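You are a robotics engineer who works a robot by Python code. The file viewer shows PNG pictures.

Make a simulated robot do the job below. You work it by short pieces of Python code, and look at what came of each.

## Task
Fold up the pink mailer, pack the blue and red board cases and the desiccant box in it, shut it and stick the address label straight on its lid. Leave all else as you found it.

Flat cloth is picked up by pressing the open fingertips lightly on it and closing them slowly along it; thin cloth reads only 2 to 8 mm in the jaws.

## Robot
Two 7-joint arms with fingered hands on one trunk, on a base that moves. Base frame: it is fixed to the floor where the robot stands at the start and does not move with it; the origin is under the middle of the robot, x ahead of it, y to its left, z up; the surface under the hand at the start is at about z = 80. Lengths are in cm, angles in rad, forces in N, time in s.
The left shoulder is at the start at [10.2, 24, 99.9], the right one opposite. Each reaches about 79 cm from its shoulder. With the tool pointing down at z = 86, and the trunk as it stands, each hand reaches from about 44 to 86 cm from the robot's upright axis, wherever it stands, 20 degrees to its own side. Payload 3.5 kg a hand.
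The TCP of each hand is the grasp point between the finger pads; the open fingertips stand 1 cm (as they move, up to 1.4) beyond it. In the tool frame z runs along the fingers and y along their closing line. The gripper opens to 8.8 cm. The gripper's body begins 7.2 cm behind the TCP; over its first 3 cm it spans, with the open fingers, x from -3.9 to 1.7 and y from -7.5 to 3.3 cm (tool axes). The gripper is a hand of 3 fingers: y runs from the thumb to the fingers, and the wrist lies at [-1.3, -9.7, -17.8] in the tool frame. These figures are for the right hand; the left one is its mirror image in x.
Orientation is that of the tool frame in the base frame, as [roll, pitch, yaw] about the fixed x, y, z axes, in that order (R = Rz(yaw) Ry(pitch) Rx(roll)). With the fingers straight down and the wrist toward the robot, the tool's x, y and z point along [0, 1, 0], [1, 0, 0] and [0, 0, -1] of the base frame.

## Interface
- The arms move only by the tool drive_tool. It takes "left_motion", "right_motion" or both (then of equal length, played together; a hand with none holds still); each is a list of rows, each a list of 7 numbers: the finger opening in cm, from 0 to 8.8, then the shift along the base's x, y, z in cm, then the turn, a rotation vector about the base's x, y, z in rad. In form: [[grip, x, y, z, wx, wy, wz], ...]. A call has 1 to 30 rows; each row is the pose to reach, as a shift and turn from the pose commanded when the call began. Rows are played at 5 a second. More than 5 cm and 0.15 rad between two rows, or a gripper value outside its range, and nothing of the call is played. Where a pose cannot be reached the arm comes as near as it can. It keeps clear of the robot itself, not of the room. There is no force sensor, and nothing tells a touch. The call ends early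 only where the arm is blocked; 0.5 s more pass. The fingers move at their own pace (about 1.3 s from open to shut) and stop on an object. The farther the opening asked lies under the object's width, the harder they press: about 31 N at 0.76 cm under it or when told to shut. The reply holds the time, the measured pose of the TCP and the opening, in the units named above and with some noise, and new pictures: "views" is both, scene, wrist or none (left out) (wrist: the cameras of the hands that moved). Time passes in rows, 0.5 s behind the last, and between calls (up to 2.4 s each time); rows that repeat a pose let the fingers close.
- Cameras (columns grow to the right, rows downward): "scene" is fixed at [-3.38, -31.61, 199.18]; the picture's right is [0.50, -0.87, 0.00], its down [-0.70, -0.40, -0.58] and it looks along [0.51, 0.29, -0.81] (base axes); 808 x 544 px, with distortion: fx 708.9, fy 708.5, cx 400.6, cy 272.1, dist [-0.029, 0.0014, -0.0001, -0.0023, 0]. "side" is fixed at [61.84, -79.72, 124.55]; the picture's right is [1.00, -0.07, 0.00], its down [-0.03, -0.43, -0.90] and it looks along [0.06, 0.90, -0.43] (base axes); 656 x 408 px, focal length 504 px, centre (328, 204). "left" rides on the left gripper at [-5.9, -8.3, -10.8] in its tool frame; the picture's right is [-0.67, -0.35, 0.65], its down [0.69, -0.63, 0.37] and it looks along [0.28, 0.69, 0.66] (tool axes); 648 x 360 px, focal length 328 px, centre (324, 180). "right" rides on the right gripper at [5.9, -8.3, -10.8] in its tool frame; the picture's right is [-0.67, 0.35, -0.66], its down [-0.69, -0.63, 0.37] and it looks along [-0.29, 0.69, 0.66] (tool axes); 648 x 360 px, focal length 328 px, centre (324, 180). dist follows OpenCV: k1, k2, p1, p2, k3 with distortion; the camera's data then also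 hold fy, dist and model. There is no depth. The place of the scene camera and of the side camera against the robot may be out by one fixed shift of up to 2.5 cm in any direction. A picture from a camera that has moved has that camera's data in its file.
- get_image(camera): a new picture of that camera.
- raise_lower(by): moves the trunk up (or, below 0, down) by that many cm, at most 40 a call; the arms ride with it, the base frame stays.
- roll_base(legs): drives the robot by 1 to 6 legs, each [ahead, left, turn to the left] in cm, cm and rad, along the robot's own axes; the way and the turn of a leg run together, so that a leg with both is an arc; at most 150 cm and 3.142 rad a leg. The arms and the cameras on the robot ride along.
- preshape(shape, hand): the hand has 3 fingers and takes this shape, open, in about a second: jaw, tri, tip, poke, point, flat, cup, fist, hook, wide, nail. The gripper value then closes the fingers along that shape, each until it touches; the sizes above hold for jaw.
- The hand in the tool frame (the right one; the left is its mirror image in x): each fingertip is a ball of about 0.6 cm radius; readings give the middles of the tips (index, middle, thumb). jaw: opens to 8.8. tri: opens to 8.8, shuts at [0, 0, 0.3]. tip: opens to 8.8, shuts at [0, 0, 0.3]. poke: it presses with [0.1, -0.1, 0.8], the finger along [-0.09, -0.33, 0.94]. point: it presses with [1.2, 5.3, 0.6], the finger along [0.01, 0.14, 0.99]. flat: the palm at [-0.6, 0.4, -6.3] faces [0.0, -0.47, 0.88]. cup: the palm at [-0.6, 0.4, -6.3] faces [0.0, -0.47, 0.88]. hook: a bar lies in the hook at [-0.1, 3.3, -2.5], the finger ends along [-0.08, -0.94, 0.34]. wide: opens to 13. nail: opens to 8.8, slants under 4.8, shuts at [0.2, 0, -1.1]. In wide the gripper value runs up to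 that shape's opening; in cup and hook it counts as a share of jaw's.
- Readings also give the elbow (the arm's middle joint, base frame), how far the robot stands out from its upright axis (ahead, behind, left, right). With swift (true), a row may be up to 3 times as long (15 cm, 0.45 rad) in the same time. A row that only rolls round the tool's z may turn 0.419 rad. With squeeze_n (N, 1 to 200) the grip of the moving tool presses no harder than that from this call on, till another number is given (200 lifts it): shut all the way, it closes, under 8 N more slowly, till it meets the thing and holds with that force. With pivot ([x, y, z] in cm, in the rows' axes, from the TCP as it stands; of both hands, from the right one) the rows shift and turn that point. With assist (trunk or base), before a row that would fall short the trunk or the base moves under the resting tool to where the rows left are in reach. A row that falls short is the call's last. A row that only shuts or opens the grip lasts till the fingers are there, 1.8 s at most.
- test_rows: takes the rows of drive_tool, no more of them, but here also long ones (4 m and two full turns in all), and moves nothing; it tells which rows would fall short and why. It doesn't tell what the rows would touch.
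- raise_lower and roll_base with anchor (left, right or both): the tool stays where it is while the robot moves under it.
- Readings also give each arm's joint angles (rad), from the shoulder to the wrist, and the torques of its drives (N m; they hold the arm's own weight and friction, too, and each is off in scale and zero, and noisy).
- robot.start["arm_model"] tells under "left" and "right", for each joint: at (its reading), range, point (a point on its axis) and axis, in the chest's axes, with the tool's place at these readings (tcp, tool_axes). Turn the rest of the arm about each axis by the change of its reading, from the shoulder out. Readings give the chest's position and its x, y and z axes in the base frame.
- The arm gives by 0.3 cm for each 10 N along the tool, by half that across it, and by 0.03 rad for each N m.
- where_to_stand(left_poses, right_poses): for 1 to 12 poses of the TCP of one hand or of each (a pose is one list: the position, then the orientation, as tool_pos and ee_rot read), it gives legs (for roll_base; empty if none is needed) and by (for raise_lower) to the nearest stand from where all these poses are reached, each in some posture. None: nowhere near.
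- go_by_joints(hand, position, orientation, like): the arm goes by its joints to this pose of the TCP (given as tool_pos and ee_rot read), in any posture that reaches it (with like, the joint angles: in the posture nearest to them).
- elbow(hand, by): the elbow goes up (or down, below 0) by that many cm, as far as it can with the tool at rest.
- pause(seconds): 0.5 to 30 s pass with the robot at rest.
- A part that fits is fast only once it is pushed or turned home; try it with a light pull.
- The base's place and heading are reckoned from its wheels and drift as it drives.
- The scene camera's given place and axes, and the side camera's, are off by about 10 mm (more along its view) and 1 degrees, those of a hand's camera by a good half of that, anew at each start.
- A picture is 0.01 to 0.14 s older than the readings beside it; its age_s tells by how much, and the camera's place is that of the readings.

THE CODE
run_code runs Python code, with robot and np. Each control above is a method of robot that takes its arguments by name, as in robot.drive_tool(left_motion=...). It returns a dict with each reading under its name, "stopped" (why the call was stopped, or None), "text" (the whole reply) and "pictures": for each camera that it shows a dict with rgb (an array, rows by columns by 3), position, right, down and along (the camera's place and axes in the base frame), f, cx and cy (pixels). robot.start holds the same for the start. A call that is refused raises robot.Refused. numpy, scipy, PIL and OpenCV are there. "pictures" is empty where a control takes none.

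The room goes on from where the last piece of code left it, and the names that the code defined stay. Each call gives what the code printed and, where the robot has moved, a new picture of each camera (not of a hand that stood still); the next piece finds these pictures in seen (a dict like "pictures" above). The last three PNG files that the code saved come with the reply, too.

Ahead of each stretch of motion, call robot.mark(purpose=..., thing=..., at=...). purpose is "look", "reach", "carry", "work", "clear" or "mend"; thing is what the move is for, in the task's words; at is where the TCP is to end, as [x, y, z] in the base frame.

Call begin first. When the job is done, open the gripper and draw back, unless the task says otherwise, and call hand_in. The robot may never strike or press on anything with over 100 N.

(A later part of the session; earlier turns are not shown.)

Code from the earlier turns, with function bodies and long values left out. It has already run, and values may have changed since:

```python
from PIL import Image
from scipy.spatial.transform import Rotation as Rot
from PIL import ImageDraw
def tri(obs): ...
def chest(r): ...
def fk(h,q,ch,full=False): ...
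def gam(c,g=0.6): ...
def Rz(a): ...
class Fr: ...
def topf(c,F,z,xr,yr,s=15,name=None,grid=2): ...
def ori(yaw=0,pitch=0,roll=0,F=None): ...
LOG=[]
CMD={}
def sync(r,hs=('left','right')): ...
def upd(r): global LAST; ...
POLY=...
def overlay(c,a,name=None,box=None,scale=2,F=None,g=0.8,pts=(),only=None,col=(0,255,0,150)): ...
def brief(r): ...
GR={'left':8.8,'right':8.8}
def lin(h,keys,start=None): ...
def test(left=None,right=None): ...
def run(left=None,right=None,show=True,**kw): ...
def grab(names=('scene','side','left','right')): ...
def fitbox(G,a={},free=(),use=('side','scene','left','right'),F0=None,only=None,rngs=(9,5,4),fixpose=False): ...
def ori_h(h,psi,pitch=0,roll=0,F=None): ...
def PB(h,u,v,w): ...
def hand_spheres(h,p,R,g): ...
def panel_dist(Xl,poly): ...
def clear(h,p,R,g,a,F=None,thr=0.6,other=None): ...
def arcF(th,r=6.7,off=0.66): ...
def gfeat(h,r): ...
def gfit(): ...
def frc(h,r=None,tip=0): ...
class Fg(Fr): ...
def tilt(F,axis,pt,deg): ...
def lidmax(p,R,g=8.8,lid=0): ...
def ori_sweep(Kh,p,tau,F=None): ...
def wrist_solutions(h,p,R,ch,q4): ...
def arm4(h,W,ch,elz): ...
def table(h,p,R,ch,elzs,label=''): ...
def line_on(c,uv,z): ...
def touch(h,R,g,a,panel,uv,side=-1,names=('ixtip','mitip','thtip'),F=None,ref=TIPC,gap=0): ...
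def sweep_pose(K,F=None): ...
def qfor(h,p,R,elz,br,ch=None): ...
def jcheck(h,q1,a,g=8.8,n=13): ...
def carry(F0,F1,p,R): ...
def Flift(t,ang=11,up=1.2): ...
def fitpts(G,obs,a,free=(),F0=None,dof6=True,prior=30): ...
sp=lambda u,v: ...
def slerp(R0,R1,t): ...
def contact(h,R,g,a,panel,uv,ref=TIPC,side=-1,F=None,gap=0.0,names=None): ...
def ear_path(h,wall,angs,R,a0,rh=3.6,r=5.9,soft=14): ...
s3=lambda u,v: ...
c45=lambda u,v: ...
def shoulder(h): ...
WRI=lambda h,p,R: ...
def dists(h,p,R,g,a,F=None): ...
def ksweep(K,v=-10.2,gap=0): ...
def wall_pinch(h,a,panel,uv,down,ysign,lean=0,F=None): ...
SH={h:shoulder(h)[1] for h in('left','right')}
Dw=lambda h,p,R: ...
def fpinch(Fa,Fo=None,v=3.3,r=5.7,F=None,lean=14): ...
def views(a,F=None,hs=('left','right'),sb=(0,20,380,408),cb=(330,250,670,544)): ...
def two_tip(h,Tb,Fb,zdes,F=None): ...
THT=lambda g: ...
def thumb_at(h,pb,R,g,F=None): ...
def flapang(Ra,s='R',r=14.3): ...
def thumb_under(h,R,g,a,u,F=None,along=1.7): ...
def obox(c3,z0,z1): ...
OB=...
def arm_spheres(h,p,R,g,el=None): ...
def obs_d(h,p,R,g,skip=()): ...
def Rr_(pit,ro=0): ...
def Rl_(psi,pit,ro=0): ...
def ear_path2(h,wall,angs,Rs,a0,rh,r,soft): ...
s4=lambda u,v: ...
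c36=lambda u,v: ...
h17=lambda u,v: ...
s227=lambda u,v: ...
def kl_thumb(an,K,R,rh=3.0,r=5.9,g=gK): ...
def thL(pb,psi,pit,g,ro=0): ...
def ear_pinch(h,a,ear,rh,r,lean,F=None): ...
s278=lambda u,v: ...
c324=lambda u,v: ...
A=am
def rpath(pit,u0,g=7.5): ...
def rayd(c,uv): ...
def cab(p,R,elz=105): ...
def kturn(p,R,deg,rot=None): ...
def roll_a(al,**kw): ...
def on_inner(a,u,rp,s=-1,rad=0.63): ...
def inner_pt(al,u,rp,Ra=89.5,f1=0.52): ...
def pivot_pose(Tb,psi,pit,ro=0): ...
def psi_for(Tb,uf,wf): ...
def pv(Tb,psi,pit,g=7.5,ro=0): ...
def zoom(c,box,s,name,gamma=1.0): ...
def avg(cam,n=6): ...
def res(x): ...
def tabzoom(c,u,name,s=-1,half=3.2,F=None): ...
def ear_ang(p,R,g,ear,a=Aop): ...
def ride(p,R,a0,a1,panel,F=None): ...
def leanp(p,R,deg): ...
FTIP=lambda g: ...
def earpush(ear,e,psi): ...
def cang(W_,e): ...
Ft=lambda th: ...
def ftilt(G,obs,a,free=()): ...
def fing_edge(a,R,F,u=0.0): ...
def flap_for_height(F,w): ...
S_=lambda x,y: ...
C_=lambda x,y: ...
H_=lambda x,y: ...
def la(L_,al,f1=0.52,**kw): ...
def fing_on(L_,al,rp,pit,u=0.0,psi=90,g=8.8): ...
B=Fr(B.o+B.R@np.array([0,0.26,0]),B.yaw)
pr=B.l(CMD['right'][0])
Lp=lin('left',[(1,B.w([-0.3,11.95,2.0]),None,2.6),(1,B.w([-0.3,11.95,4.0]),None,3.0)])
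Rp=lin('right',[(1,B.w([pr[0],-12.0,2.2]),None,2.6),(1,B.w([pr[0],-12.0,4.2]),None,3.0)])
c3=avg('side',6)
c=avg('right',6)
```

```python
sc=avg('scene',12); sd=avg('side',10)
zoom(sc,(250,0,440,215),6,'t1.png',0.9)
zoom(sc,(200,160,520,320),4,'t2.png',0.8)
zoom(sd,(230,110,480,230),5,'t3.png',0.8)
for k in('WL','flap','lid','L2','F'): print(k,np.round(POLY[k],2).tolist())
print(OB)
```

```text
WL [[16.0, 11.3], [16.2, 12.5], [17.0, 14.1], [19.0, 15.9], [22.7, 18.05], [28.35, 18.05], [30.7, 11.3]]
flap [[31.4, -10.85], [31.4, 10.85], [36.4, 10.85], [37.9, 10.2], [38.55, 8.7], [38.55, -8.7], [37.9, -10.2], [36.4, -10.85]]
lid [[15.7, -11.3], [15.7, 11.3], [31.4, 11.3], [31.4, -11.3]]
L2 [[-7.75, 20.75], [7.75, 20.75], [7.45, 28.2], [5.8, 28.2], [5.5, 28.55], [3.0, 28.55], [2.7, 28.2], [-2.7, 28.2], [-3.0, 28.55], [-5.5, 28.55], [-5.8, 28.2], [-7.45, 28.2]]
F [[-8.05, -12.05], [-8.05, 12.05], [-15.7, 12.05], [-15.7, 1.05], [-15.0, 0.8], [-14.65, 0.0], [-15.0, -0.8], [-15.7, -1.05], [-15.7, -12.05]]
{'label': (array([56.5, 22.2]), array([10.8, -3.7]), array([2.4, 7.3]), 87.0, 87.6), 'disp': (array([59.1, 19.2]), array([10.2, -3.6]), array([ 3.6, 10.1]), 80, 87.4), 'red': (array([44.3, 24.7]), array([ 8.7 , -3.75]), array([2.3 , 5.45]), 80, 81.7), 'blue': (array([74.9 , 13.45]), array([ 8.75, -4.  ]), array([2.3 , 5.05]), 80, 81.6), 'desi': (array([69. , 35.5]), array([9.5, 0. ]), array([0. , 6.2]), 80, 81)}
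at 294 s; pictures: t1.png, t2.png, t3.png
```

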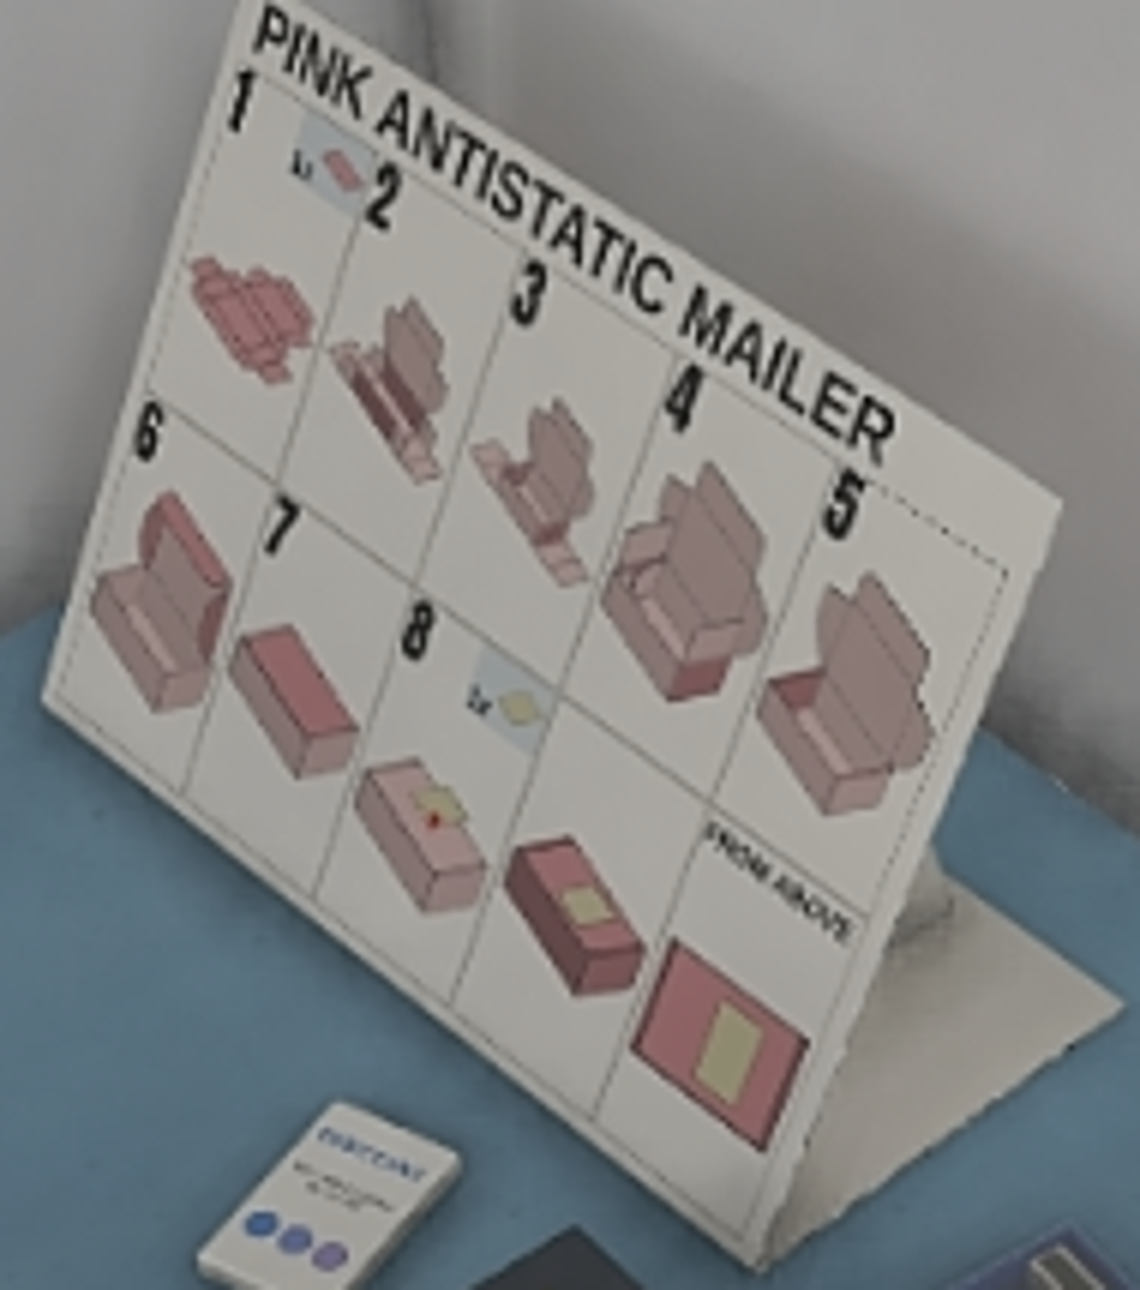

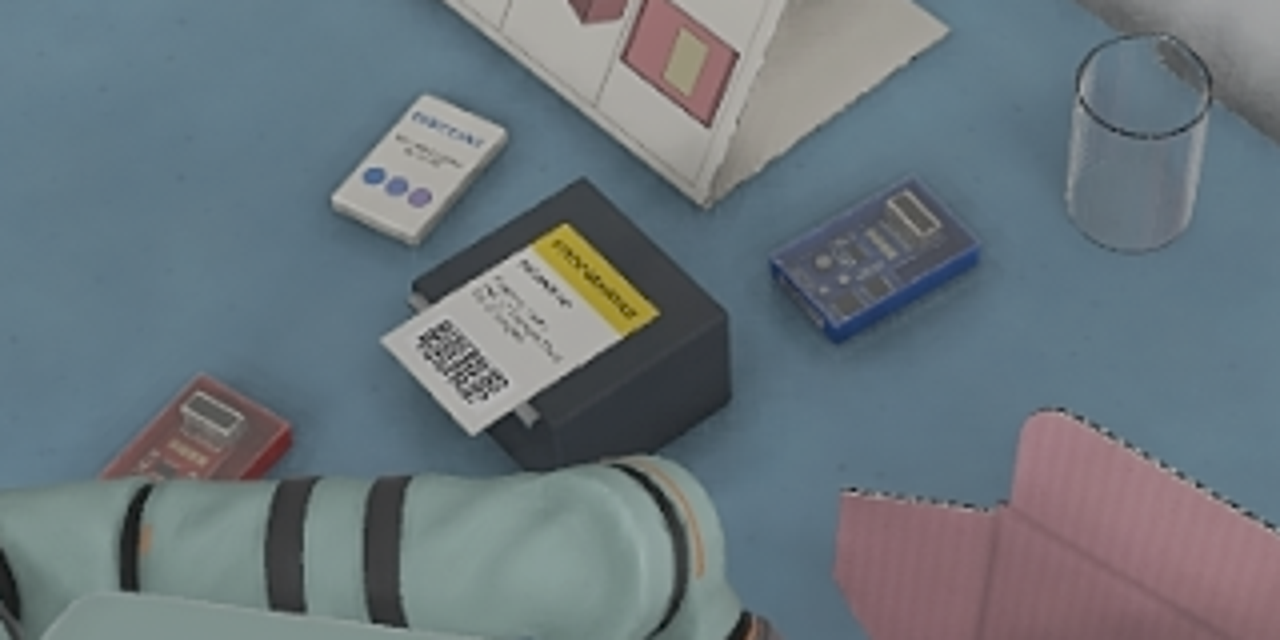

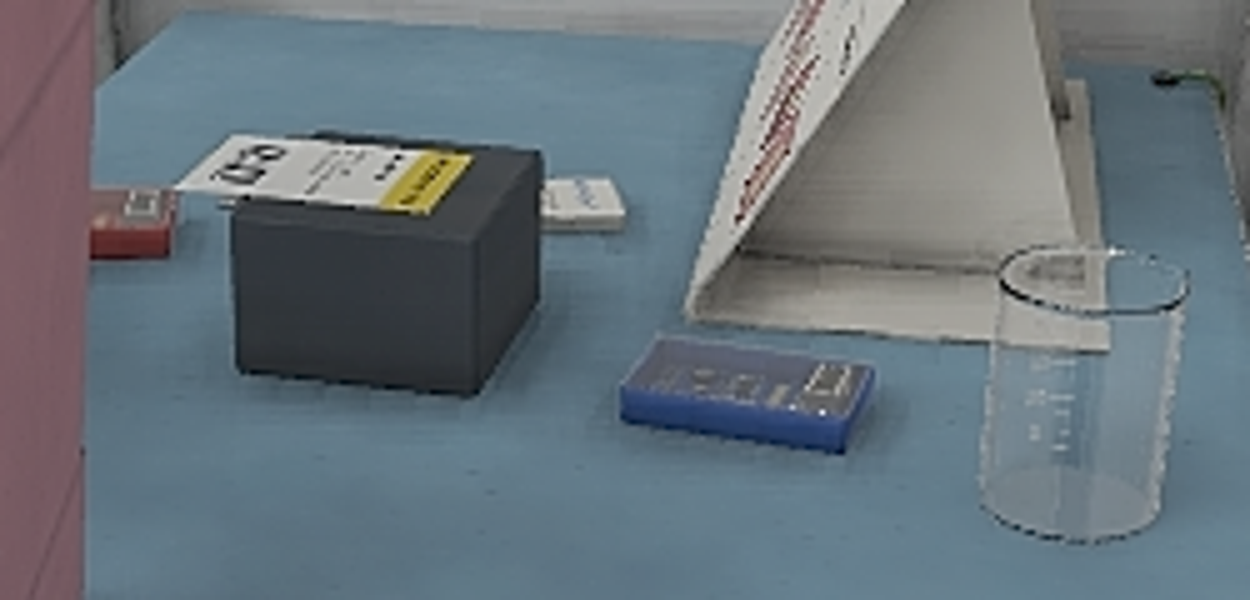

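```python
S_=lambda x,y:np.array([200+x/4,160+y/4]); D_=lambda x,y:np.array([230+x/5,110+y/5])
for n,a_,b_ in [('blue fl',(912,177),(876,362)),('blue fr',(980,243),(850,420)),('blue nr',(835,330),(620,387)),('blue nl',(770,260),(655,338)),
              ('des fl',(425,93),(612,177)),('des fr',(510,130),(627,213)),('red fr',(292,422),(170,228)),('red fl',(200,372),(178,190)),
              ('lab nl',(380,342),(232,136)),('lab nr',(473,435),(175,188)),('lab fr',(659,314),(430,212)),('lab fl',(565,222),(472,155)),
              ('disp fl',(584,177),(542,149)),('disp fr',(727,315),(474,238)),('disp nl',(412,287),(318,131)),('card',(707,207),(690,318))]:
    print(n,*tri([(sc,S_(*a_)),(sd,D_(*b_))]))
W0=Fr(np.zeros(3),0)
topf(sc,W0,81.5,(40,95),(0,50),20,'t1.png')
topf(sc,W0,81.0,(62,86),(28,50),45,'t2.png',grid=1)
print(SH,chest(LAST)); print(robot.start['arm_model']['left'])
```

```text
blue fl [85.94 14.7  81.64] [array([ 0.2, -0.5]), array([-0.4,  0.3])]
blue fr [83.76  9.36 81.5 ] [array([ 0.1, -0.2]), array([-0.1,  0.1])]
blue nr [74.83 12.98 81.59] [array([ 0.1, -0.4]), array([-0.3,  0.2])]
blue nl [77.1  18.29 81.54] [array([ 0.1, -0.1]), array([-0.1,  0. ])]
des fl [78.14 41.25 80.88] [array([ 0.1, -0.2]), array([-0.1,  0.1])]
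des fr [78.18 35.58 80.97] [array([ 0.1, -0.2]), array([-0.1,  0.1])]
red fr [55.79 33.55 81.49] [array([-0. ,  0.2]), array([ 0.2, -0.1])]
red fl [56.02 39.63 81.29] [array([-0. ,  0.4]), array([ 0.2, -0.2])]
lab nl [58.95 29.43 87.36] [array([ 0.1, -0.1]), array([-0.1,  0.1])]
lab nr [56.58 22.26 87.43] [array([ 0.1, -0.1]), array([-0.1,  0. ])]
lab fr [67.34 18.62 87.39] [array([ 0.1, -0.2]), array([-0.2,  0.1])]
lab fl [69.74 25.78 87.51] [array([-0. ,  0.2]), array([ 0.2, -0.2])]
disp fl [72.93 26.72 87.36] [array([ 0.1, -0.2]), array([-0.1,  0.1])]
disp fr [69.01 15.74 87.29] [array([ 0. , -0.1]), array([-0.,  0.])]
disp nl [62.8  30.25 87.18] [array([ 0.2, -0.7]), array([-0.5,  0.4])]
card [79.53 23.75 80.16] [array([ 0.1, -0.2]), array([-0.1,  0.1])]
{'left': array([ 15.57,  11.9 , 115.96]), 'right': array([  8.91, -35.49, 116.44])} (array([  8.09, -10.82, 116.35]), array([[ 0.98,  0.17,  0.12],
       [-0.16,  0.99, -0.02],
       [-0.13, -0.  ,  0.99]]))
{'at': [-0.21764, 1.65841, 1.41372, 2.04867, 2.49495, -2.14047, 1.29294], 'range': [[-1.15192, 2.96706], [-0.40143, 2.56563], [-2.56563, 2.56563], [0.03491, 2.51327], [-2.86234, 2.86234], [-2.86234, 2.86234], [-3.00197, 3.00197]], 'point': [[3.6, 17.13, 0.06], [3.17, 23.86, 0.11], [2.75, 32.84, 0.96], [2.81, 53.6, 5.62], [6.27, 51.3, 14.27], [12.86, 41.18, 29.5], [17.43, 41.19, 26.45]], 'axis': [[0.0016, -0.9549, -0.297], [0.9771, 0.0647, -0.2028], [0.0464, -0.9945, -0.0937], [0.9326, 0.0767, -0.3527], [-0.3392, 0.5204, -0.7837], [-0.8785, -0.2365, -0.415], [-0.8314, -0.0016, 0.5557]], 'slides': [False, False, False, False, False, False, False], 'tcp': [27.87, 39.95, 15.91], 'tool_axes': [[-0.0001, 1.0, 0.0027], [0.9441, -0.0008, 0.3296], [0.3296, 0.0026, -0.9441]]}
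at 294 s; pictures: t1.png, t2.png
```

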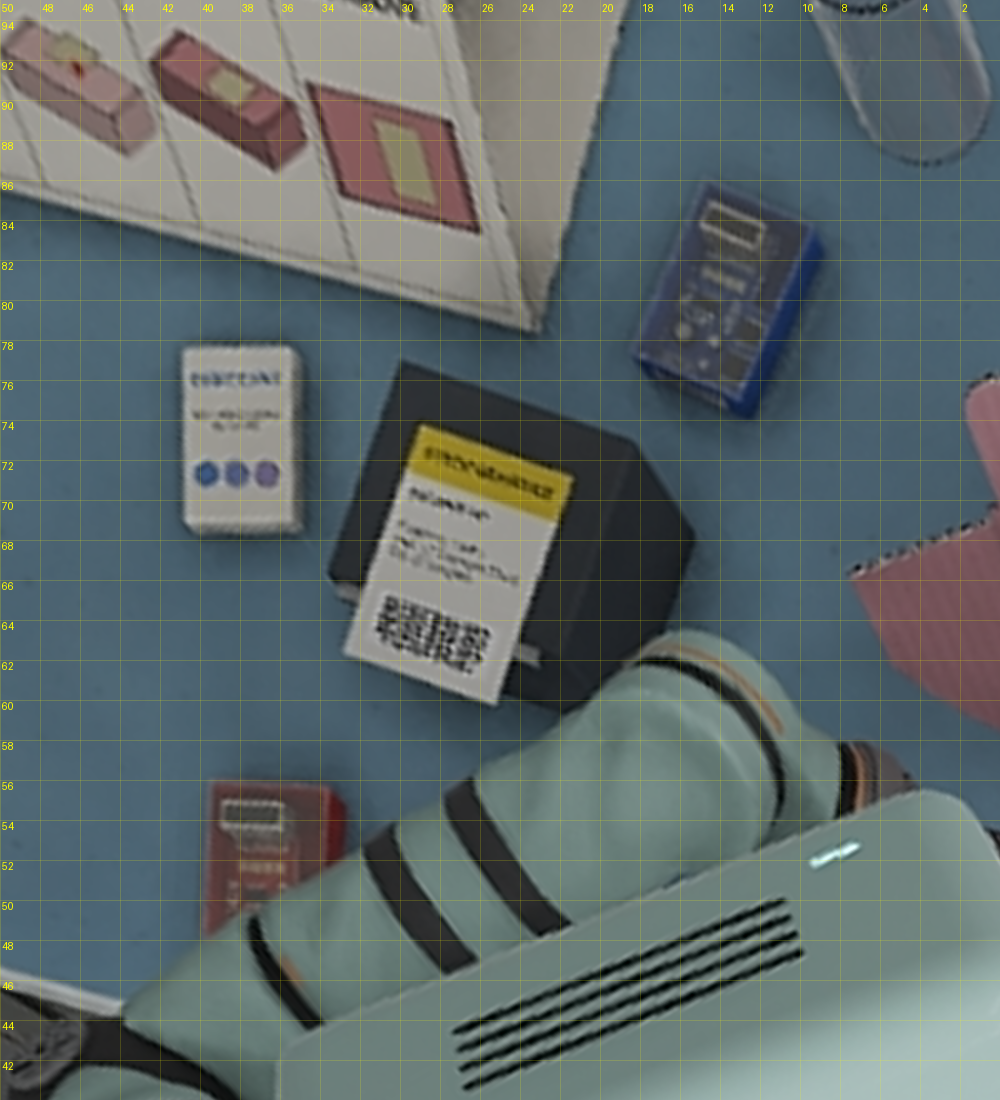

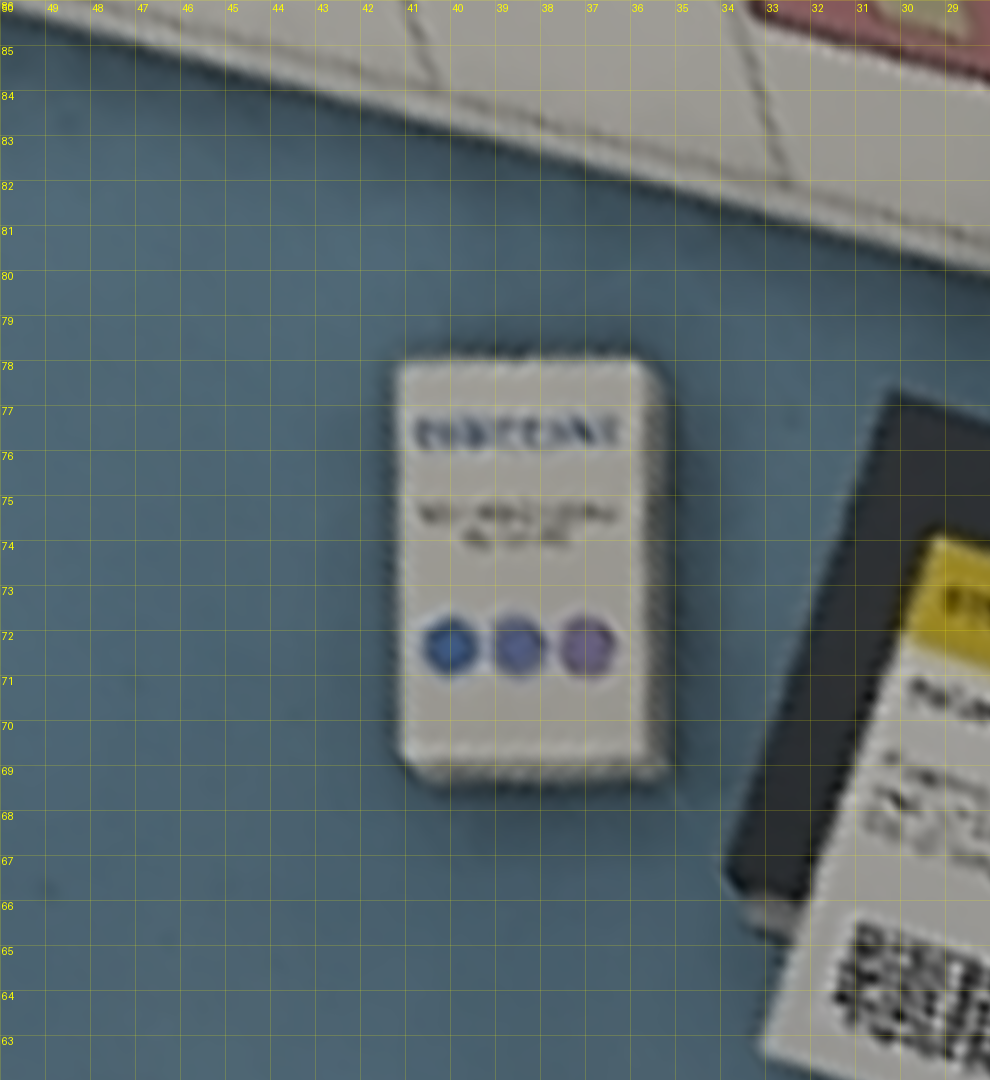

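```python
seenk=set()
for l in LOG:
    x,y,hd=l['robot x, y, heading']; cp=np.array(l['chest position']); ax=np.array(l['chest axes'])
    key=round(cp[2]/2)
    if key in seenk: continue
    seenk.add(key); Rb=Rz(-hd)
    shl=cp+np.array([3.17,23.86,0.11])@ax
    print(l['time_s'],Rb@(cp-[x,y,0]),(Rb@ax[2]).round(2),'sh',Rb@(shl-[x,y,0]),l['trunk travel left (down, up)'])
ITEM={'red':(np.array([51.1,36.85]),-2.5,9.6,5.85,81.55),'blue':(np.array([80.4,13.85]),-22.2,9.6,5.8,81.57),'desi':(np.array([73.65,38.5]),0,8.95,5.6,80.95)}
def p6(p,R): return list(map(float,np.r_[p,Rot.from_matrix(R).as_euler('xyz')]))
poses={k:(np.r_[v[0],81.0],ori(v[1],0,0,W0)) for k,v in ITEM.items()}
for k,(p,R) in poses.items():
    print(k,Dw('left',p,R)); print(robot.where_to_stand(left_poses=[p6(p,R)])['text'])
for v in(-6.3,0,6.3):
    for w in (1.3,12):
        p=B.w([0.5,v,w]); R=Rl_(0,0); print(v,w,Dw('left',p,R),robot.where_to_stand(left_poses=[p6(p,R)])['text'])
```

```text
1.5 [  7.59   0.19 100.92] [ 0.33 -0.    0.94] sh [ 10.66  24.04 100.  ] [-10.0, 35.5]
10.2 [  7.65   0.28 101.02] [0.33 0.   0.95] sh [ 10.7   24.13 100.07] [-10.0, 35.5]
61.5 [  1.56   0.28 116.33] [0.13 0.   0.99] sh [  4.74  24.14 116.02] [-24.0, 21.5]
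red 40.9
legs: []
by: 0.0
blue 59.3
legs: [[7.5, 0.0, 0.0]]
by: -10.0
desi 58.4
legs: [[7.5, 0.0, 0.0]]
by: -10.0
-6.3 1.3 41.3 legs: [[7.5, 7.5, 0.0]]
by: 0.0
-6.3 12 38.2 legs: [[0.0, -7.5, 0.0]]
by: -10.0
0 1.3 36.9 legs: []
by: 10.0
0 12 33.4 legs: []
by: 20.0
6.3 1.3 33.1 legs: []
by: 10.0
6.3 12 29.2 legs: []
by: -10.0
at 294 s; pictures: scene, side
```

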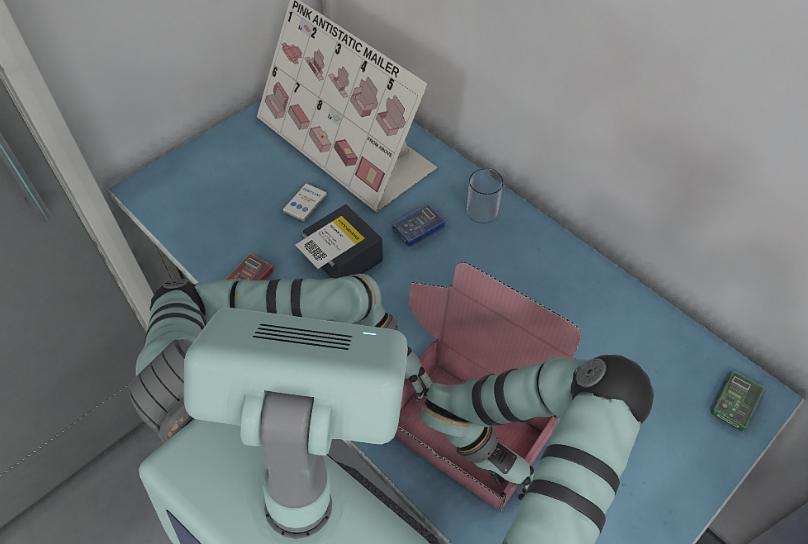

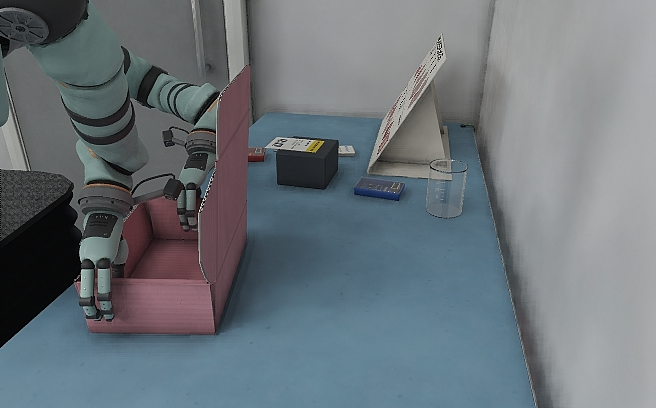

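```python
A.update({'L':90,'L1':90,'L2':90,'R':90,'R1':90,'R2':90})
G=grab(); F2,a2=fitbox(G,A,free=('K','lid','WL','WR'),only=('F','K','lid','WL','WR','flap','L','R'))
def rect(c,hd,l,w,z1):
    e1=np.array([np.cos(np.radians(hd)),np.sin(np.radians(hd))]); e2=np.array([-e1[1],e1[0]]); return (c-e1*l/2-e2*w/2,e1*l,e2*w,80,z1)
for k,v in ITEM.items(): OB[k]=rect(*v)
OB['disp']=(np.array([58.9,19.3]),np.array([10.1,-3.55]),np.array([3.9,10.98]),80,87.35)
OB['beaker']=rect(np.array([91,4.]),0,8,8,91); OB['card']=(np.array([79.5,23.7]),np.array([15,-4.]),np.array([10.5,40]),80,83)
def leanR(R,deg): return B.R@Rot.from_euler('y',-deg,degrees=True).as_matrix()@B.R.T@R
def RW(h,psi,lean,pit=0): return leanR(ori_h(h,psi,pit),lean)
def hd(deg,pit=0,ro=0): return ori(deg,pit,ro,W0)
from scipy.interpolate import CubicSpline,PchipInterpolator
from scipy.spatial.transform import Slerp
def flow(h,keys,n=None,start=None,vmax=4.3,wmax=0.135):
    """smooth path through keys (p,R,g); even pace with soft ends"""
    p0,R0,g0=start or (CMD[h][0],CMD[h][1],GR[h]); Ps=[p0];Rs=[R0];gs=[g0]
    for p,R,g in keys: Ps.append(Ps[-1] if p is None else np.array(p,float)); Rs.append(Rs[-1] if R is None else R); gs.append(gs[-1] if g is None else g)
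    c=np.r_[0,np.cumsum([max(np.linalg.norm(Ps[i+1]-Ps[i])/vmax,np.linalg.norm(Rot.from_matrix(Rs[i+1]@Rs[i].T).as_rotvec())/wmax,0.3) for i in range(len(Ps)-1)])]
    fp=PchipInterpolator(c,np.array(Ps)); fr=Slerp(c,Rot.from_matrix(Rs))
    m=n or int(np.ceil(c[-1]+0.8))
    while True:
        wt=np.ones(m)
        if m>3: wt[0]=0.6; wt[-1]=0.5
        t=np.minimum(np.cumsum(wt)/wt.sum()*c[-1],c[-1]); out=[(fp(x),fr(x).as_matrix(),float(np.interp(x,c,gs))) for x in t]
        Q=[(p0,R0)]+[o[:2] for o in out]
        if max(max(np.linalg.norm(Q[i+1][0]-Q[i][0])/4.9,np.linalg.norm(Rot.from_matrix(Q[i+1][1]@Q[i][1].T).as_rotvec())/0.148) for i in range(m))<1: return out
        m+=1
def chk(Lp=None,Rp=None,a=None,thr=1.5,skip=()):
    a=a or A; n=max(len(Lp or []),len(Rp or []))
    for i in range(n):
        l=Lp[min(i,len(Lp)-1)] if Lp else (*CMD['left'],GR['left']); r_=Rp[min(i,len(Rp)-1)] if Rp else (*CMD['right'],GR['right'])
        ai=a[min(i,len(a)-1)] if isinstance(a,list) else a; s='%d'%i
        if Lp: s+=' L %s Dw%.0f %s %s'%(B.l(l[0]).round(1),Dw('left',*l[:2]),clear('left',*l,ai,thr=thr,other=r_),obs_d('left',*l,skip=skip) or '')
        if Rp: s+=' R %s Dw%.0f %s'%(B.l(r_[0]).round(1),Dw('right',*r_[:2]),clear('right',*r_,ai,thr=thr,other=None if Lp else l))
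        print(s)
Lp=flow('left',[(B.w([-0.3,11.9,10.0]),None,3.0),(B.w([-0.3,15,13.5]),None,4),([48,9,97],hd(-78),6),([60,15,100],hd(-48),8.8),([77,15,100],hd(-22.2),8.8)])
Rp=flow('right',[(B.w([-4.7,-12,10.3]),None,3.0),(B.w([-5,-15,14]),RW('right',255,5),3),(B.w([-5,-21,19]),RW('right',205,18),3),(B.w([-2,-22,20]),RW('right',155,20),3)])
chk(Lp,Rp); test(Lp,Rp)
```

```text
n 54 rms 0.28 shift [ 0.05  0.44 -0.45] {'K': 83.5, 'lid': 1.7, 'WL': 12.1, 'WR': 2.4}
0 L [-0.3 11.9  6.8] Dw35 ['FL:thtip 1.35', 'L:thtip 0.94', 'L1:th0 1.28', 'L2:mitip 1.26']  R [ -4.7 -12.    7.3] Dw38 ['FR:thtip 1.39', 'R:ixtip 1.15', 'R1:ix0 1.22', 'R2:thtip 1.04']
1 L [-0.3 12.1 10.7] Dw34 []  R [ -4.7 -12.   10.7] Dw36 []
2 L [-0.3 15.3 13.7] Dw33 []  R [ -4.8 -13.   12.4] Dw35 []
3 L [-0.  19.5 15.2] Dw32 []  R [ -5.  -14.5  13.6] Dw34 []
4 L [ 0.6 23.9 16.3] Dw32 []  R [ -5.  -15.6  14.6] Dw33 []
5 L [ 1.8 26.7 17.3] Dw33 []  R [ -5.  -16.7  15.6] Dw33 []
6 L [ 4.1 29.1 18.4] Dw34 []  R [ -5.1 -17.8  16.5] Dw32 []
7 L [ 7.2 31.1 19.3] Dw37 []  R [ -5.1 -18.9  17.4] Dw32 []
8 L [10.7 32.5 19.8] Dw39 []  R [ -5.  -19.8  18.1] Dw32 []
9 L [14.3 33.  19.9] Dw42 []  R [ -5.  -20.5  18.6] Dw32 []
10 L [18.3 33.3 19.9] Dw45 []  R [ -5. -21.  19.] Dw32 []
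11 L [22.5 33.7 19.9] Dw48 []  R [ -4.9 -21.3  19.2] Dw32 []
12 L [27.1 34.2 19.9] Dw52 []  R [ -4.6 -21.6  19.5] Dw32 []
13 L [29.5 34.4 19.9] Dw54 []  R [ -4.2 -21.8  19.7] Dw33 []
14 L [29.5 34.4 19.9] Dw54 []  R [ -3.6 -21.9  19.8] Dw34 []
15 L [29.5 34.4 19.9] Dw54 []  R [ -3.  -22.   19.9] Dw34 []
16 L [29.5 34.4 19.9] Dw54 []  R [ -2.4 -22.   20. ] Dw34 []
17 L [29.5 34.4 19.9] Dw54 []  R [ -2. -22.  20.] Dw35 []
every row is in reach
left fingertips at the last pose, as now bent (base frame): [[78.7, 13.7, 99.5], [79.2, 15.0, 99.5], [74.8, 15.8, 99.6]]
right fingertips at the last pose, as now bent (base frame): [[38.7, -37.6, 99.0], [39.4, -36.3, 99.3], [42.3, -39.2, 100.6]]
at 294 s; pictures: scene, side
```

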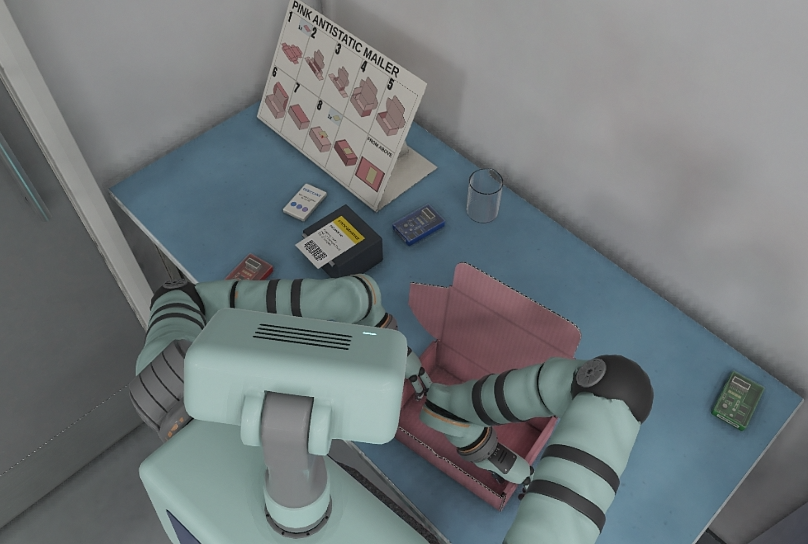

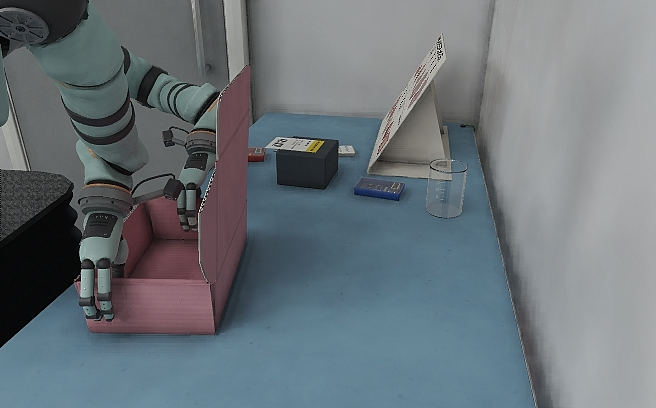

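```python
B=F2; A.update({k:float(a2[k]) for k in('K','lid','WL','WR')})
Rp=flow('right',[(B.w([-4.7,-12.1,10.3]),None,3.0),(B.w([-5,-15,14]),RW('right',255,5),3),(B.w([-5,-21,19]),RW('right',205,18),3),(B.w([-2,-22.5,20]),RW('right',155,20),3)])
Lp=flow('left',[(B.w([-0.3,11.9,10.0]),None,3.0),(B.w([-0.3,15,13.5]),None,4),([48,9,97],hd(-78),6),([60,15,100],hd(-48),8.8),([77,15,100],hd(-22.2),8.8)],n=len(Rp))
test(Lp,Rp)
robot.mark(purpose='reach',thing='blue board case',at=[77,15,100])
r=run(Lp,Rp)
```

```text
every row is in reach
left fingertips at the last pose, as now bent (base frame): [[78.7, 13.7, 99.5], [79.2, 15.0, 99.5], [74.8, 15.8, 99.6]]
right fingertips at the last pose, as now bent (base frame): [[38.5, -37.6, 99.0], [39.2, -36.3, 99.3], [42.1, -39.2, 100.6]]
NOTE ["left joints allow a turn about the tool's z of: [0.698, -1.92]", "right joints allow a turn about the tool's z of: [1.396, -2.094]"]
t 299.1 stopped None
left jaw tcp [29.22 34.14 19.68] err(B) [ 0.05 -0.06 -0.21] rot [-0.09  0.3  -0.42] open 8.39
   tips [[33.77, 32.26, 19.41], [34.31, 33.58, 19.3], [24.41, 35.64, 19.6]] tool [[-0.49, 4.9, 0.25], [0.93, 5.03, 0.36], [0.05, -5.04, 0.1]]
   q [1.11, 1.079, -0.637, 1.21, 1.655, -1.351, 0.422] tau [12.73, 8.43, 6.19, 1.86, 0.1, 0.34, 0.03] elb [41.57, 29.07, 112.41]
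right jaw tcp [ -2.01 -22.36  19.96] err(B) [-0.01  0.14 -0.04] rot [-0.14  0.12  0.29] open 2.89
   tips [[-3.8, -22.07, 18.81], [-3.18, -20.69, 19.17], [-0.07, -23.29, 20.44]] tool [[0.6, 2.0, 0.48], [-0.95, 1.94, 0.35], [0.01, -2.2, 0.21]]
   q [1.714, 1.412, -1.536, 2.147, -1.473, 1.532, 0.84] tau [9.43, 3.12, 5.99, -1.17, 0.14, 0.09, 0.01] elb [22.73, -61.52, 125.85]
at 299 s; pictures: scene, right, left, side
```

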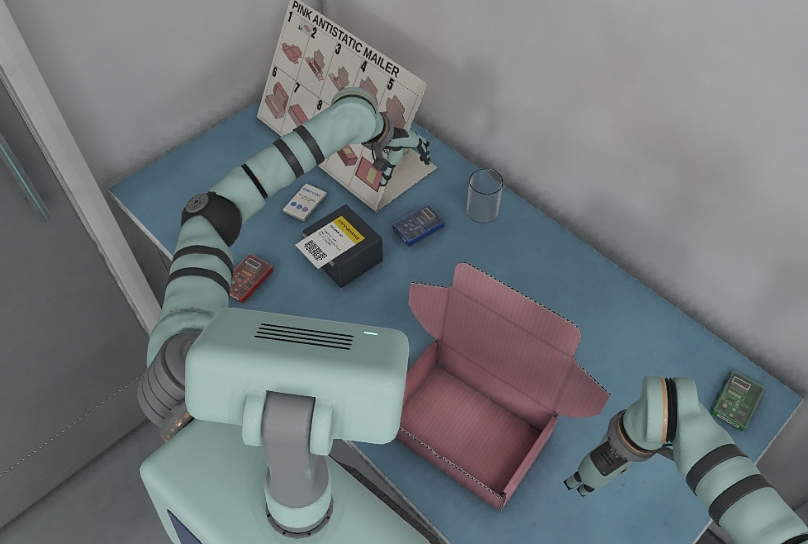

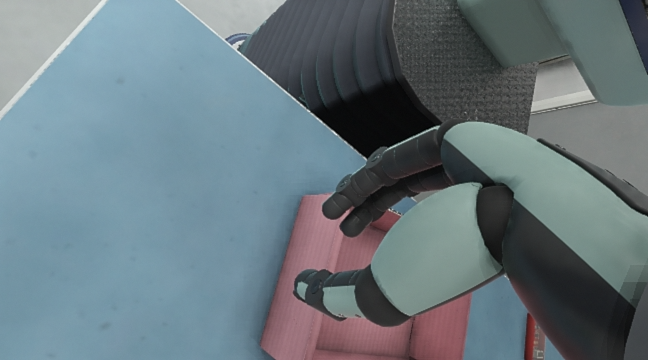

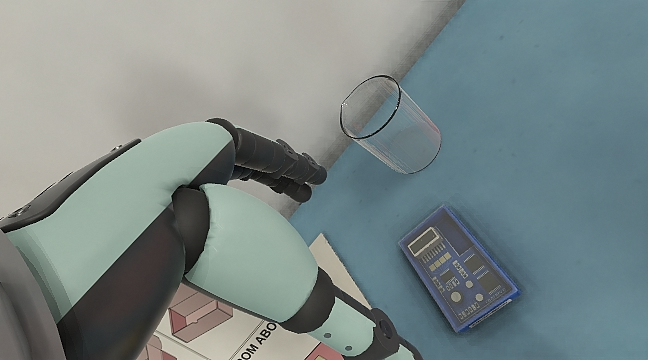

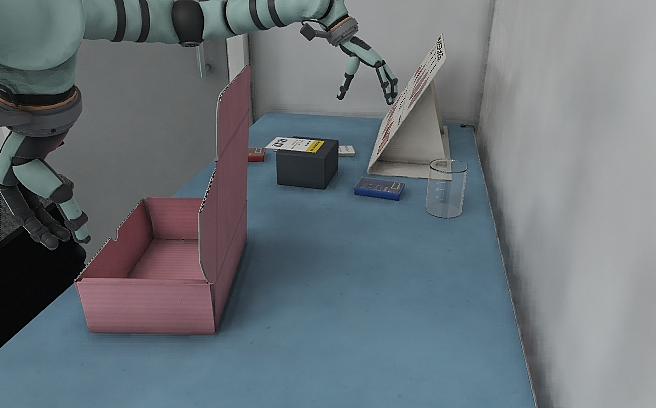

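```python
G=grab(); G['scene']=avg('scene',8); G['side']=avg('side',8)
F2,a2=fitbox(G,A,free=('F','K','lid','WL','WR','flap'),use=('side','scene'))
overlay(G['scene'],a2,'c.png',box=(380,250,630,520),scale=4,F=F2)
def cornersof(k):
    o,e1,e2,z0,z1=OB[k]; return np.array([np.r_[o+a*e1+b*e2,z1] for a,b in((0,0),(1,0),(1,1),(0,1))])
def topitem(c,k,name,half=8,s=45):
    cc,h_,l,w,z=ITEM[k]; F=Fr(np.r_[cc,0],np.radians(h_)); I=topf(gam(c,0.7),F,z,(-half,half),(-half*0.75,half*0.75),s,None,grid=1)
    d=ImageDraw.Draw(I); d.rectangle([(half*0.75-w/2)*s,(half-l/2)*s,(half*0.75+w/2)*s,(half+l/2)*s],outline=(255,0,255))
    if name: I.save(name)
    return I
def side_by(ims,name):
    im=Image.new('RGB',(sum(i.width for i in ims),max(i.height for i in ims))); x=0
    for i in ims: im.paste(i,(x,0)); x+=i.width
    im.save(name)
side_by([topitem(G['left'],'blue',None),topitem(G['scene'],'blue',None),topitem(G['scene'],'red',None)],'t1.png')
```

```text
n 95 rms 2.14 shift [ 1.04 -0.25  0.71] {'F': 72.2, 'K': 88.1, 'lid': -1.0, 'WL': 10.5, 'WR': 4.7, 'flap': -2.1}
at 299 s; pictures: c.png, t1.png
```

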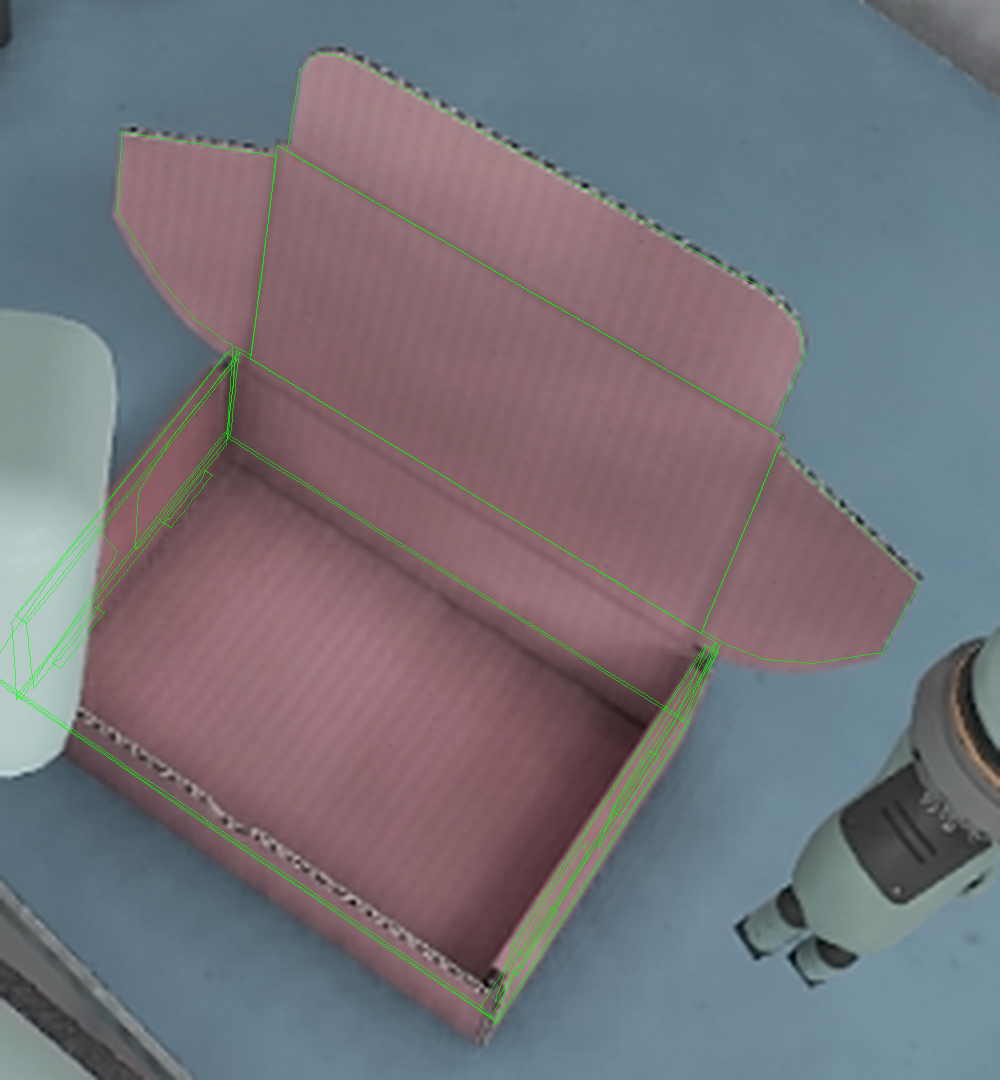

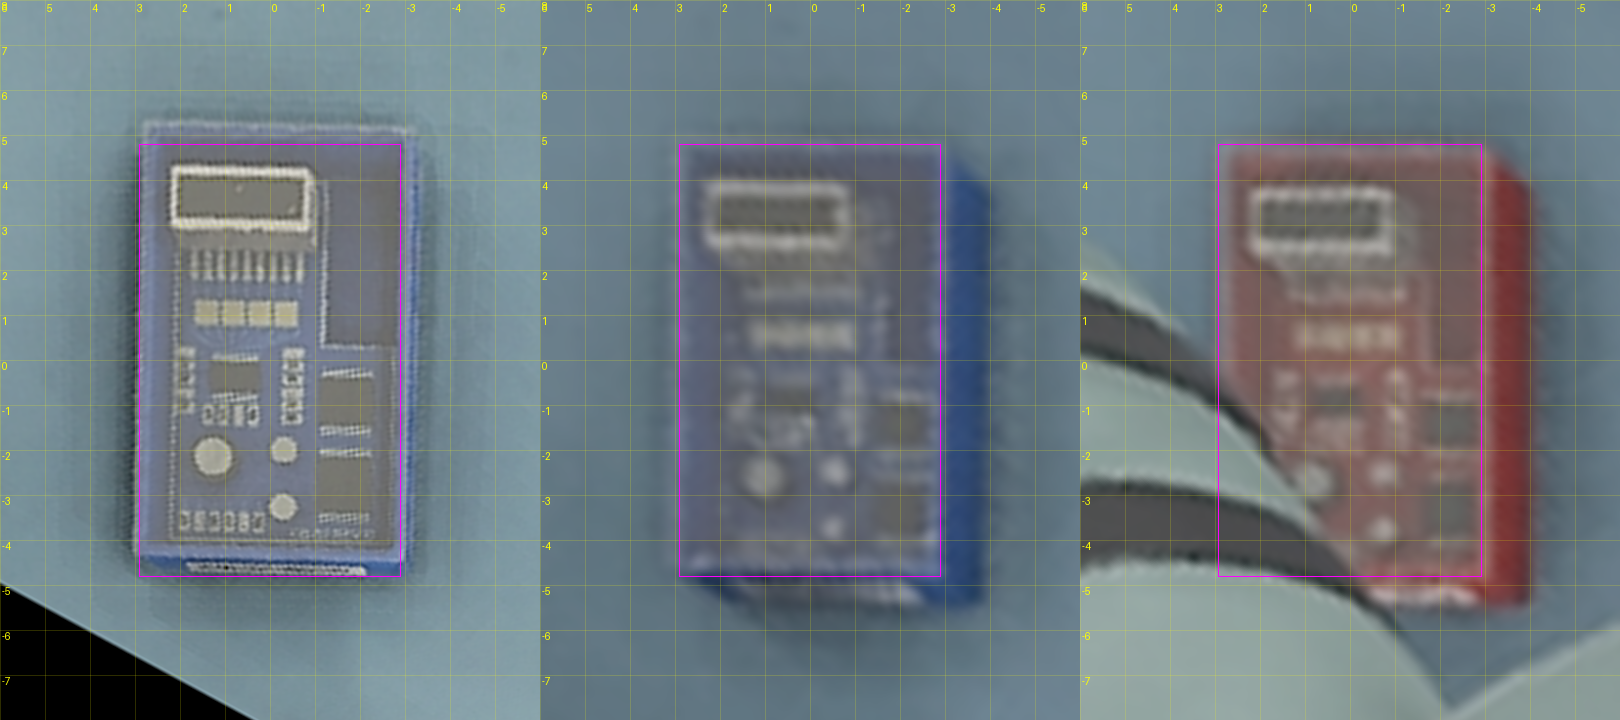

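```python
ITEM['blue']=(np.array([80.4,13.85])+0.35*np.array([0.926,-0.378])+[-0.03,-0.08],-23.2,9.6,5.9,81.57); OB['blue']=rect(*ITEM['blue'])
robot.mark(purpose='reach',thing='blue board case',at=[77,15,91])
r=upd(robot.preshape(shape='wide',hand='left')); GR['left']=13
print(r['left_opening'],r['left_fingertips'])
r=upd(robot.raise_lower(by=-9)); print(r['stopped']); sync(r); brief(r); print(r['chest position'],r['chest axes'],r['stands out'])
def updSH():
    ch=chest(LAST)
    for h in SH: SH[h]=fk(h,LAST[h+'_joint angles'],ch,True)[2][1]
updSH(); print(SH)
G=grab(); topitem(G['left'],'blue','t1.png')
```

```text
12.91 [[-0.49, 6.98, -1.27], [0.9, 7.03, -0.99], [0.12, -7.03, -1.21]]
None
t 301.7 stopped None
left wide tcp [29.23 34.01 10.94] err(B) [0. 0. 0.] rot [0. 0. 0.] open 12.98
   tips [[35.76, 31.54, 12.27], [36.3, 32.83, 12.08], [22.46, 36.03, 12.21]] tool [[-0.49, 6.98, -1.27], [0.9, 7.12, -1.09], [-0.01, -7.05, -1.32]]
   q [1.098, 1.22, -0.52, 1.44, 1.672, -1.398, 0.548] tau [11.12, 8.2, 6.42, 1.24, 0.13, 0.34, -0.02] elb [42.32, 31.54, 102.22]
right jaw tcp [ -1.96 -22.39  11.12] err(B) [0. 0. 0.] rot [0. 0. 0.] open 2.89
   tips [[-3.73, -22.08, 9.95], [-3.11, -20.7, 10.32], [-0.02, -23.33, 11.61]] tool [[0.6, 2.0, 0.48], [-0.95, 1.94, 0.35], [0.01, -2.2, 0.21]]
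   q [1.445, 1.487, -1.007, 2.293, -1.602, 1.731, 0.934] tau [7.58, 4.53, 5.34, -1.52, 0.14, -0.03, -0.07] elb [24.14, -63.87, 111.08]
[11.67, -11.5, 106.51] [[0.9555, -0.161, -0.247], [0.1661, 0.9861, -0.0003], [0.2436, -0.0407, 0.969]] [73.1, 25.8, 54.8, 55.7]
{'left': array([ 20.99,  10.81, 106.26]), 'right': array([ 13.49, -35.84, 106.74])}
at 302 s; pictures: scene, right, left, side, t1.png
```

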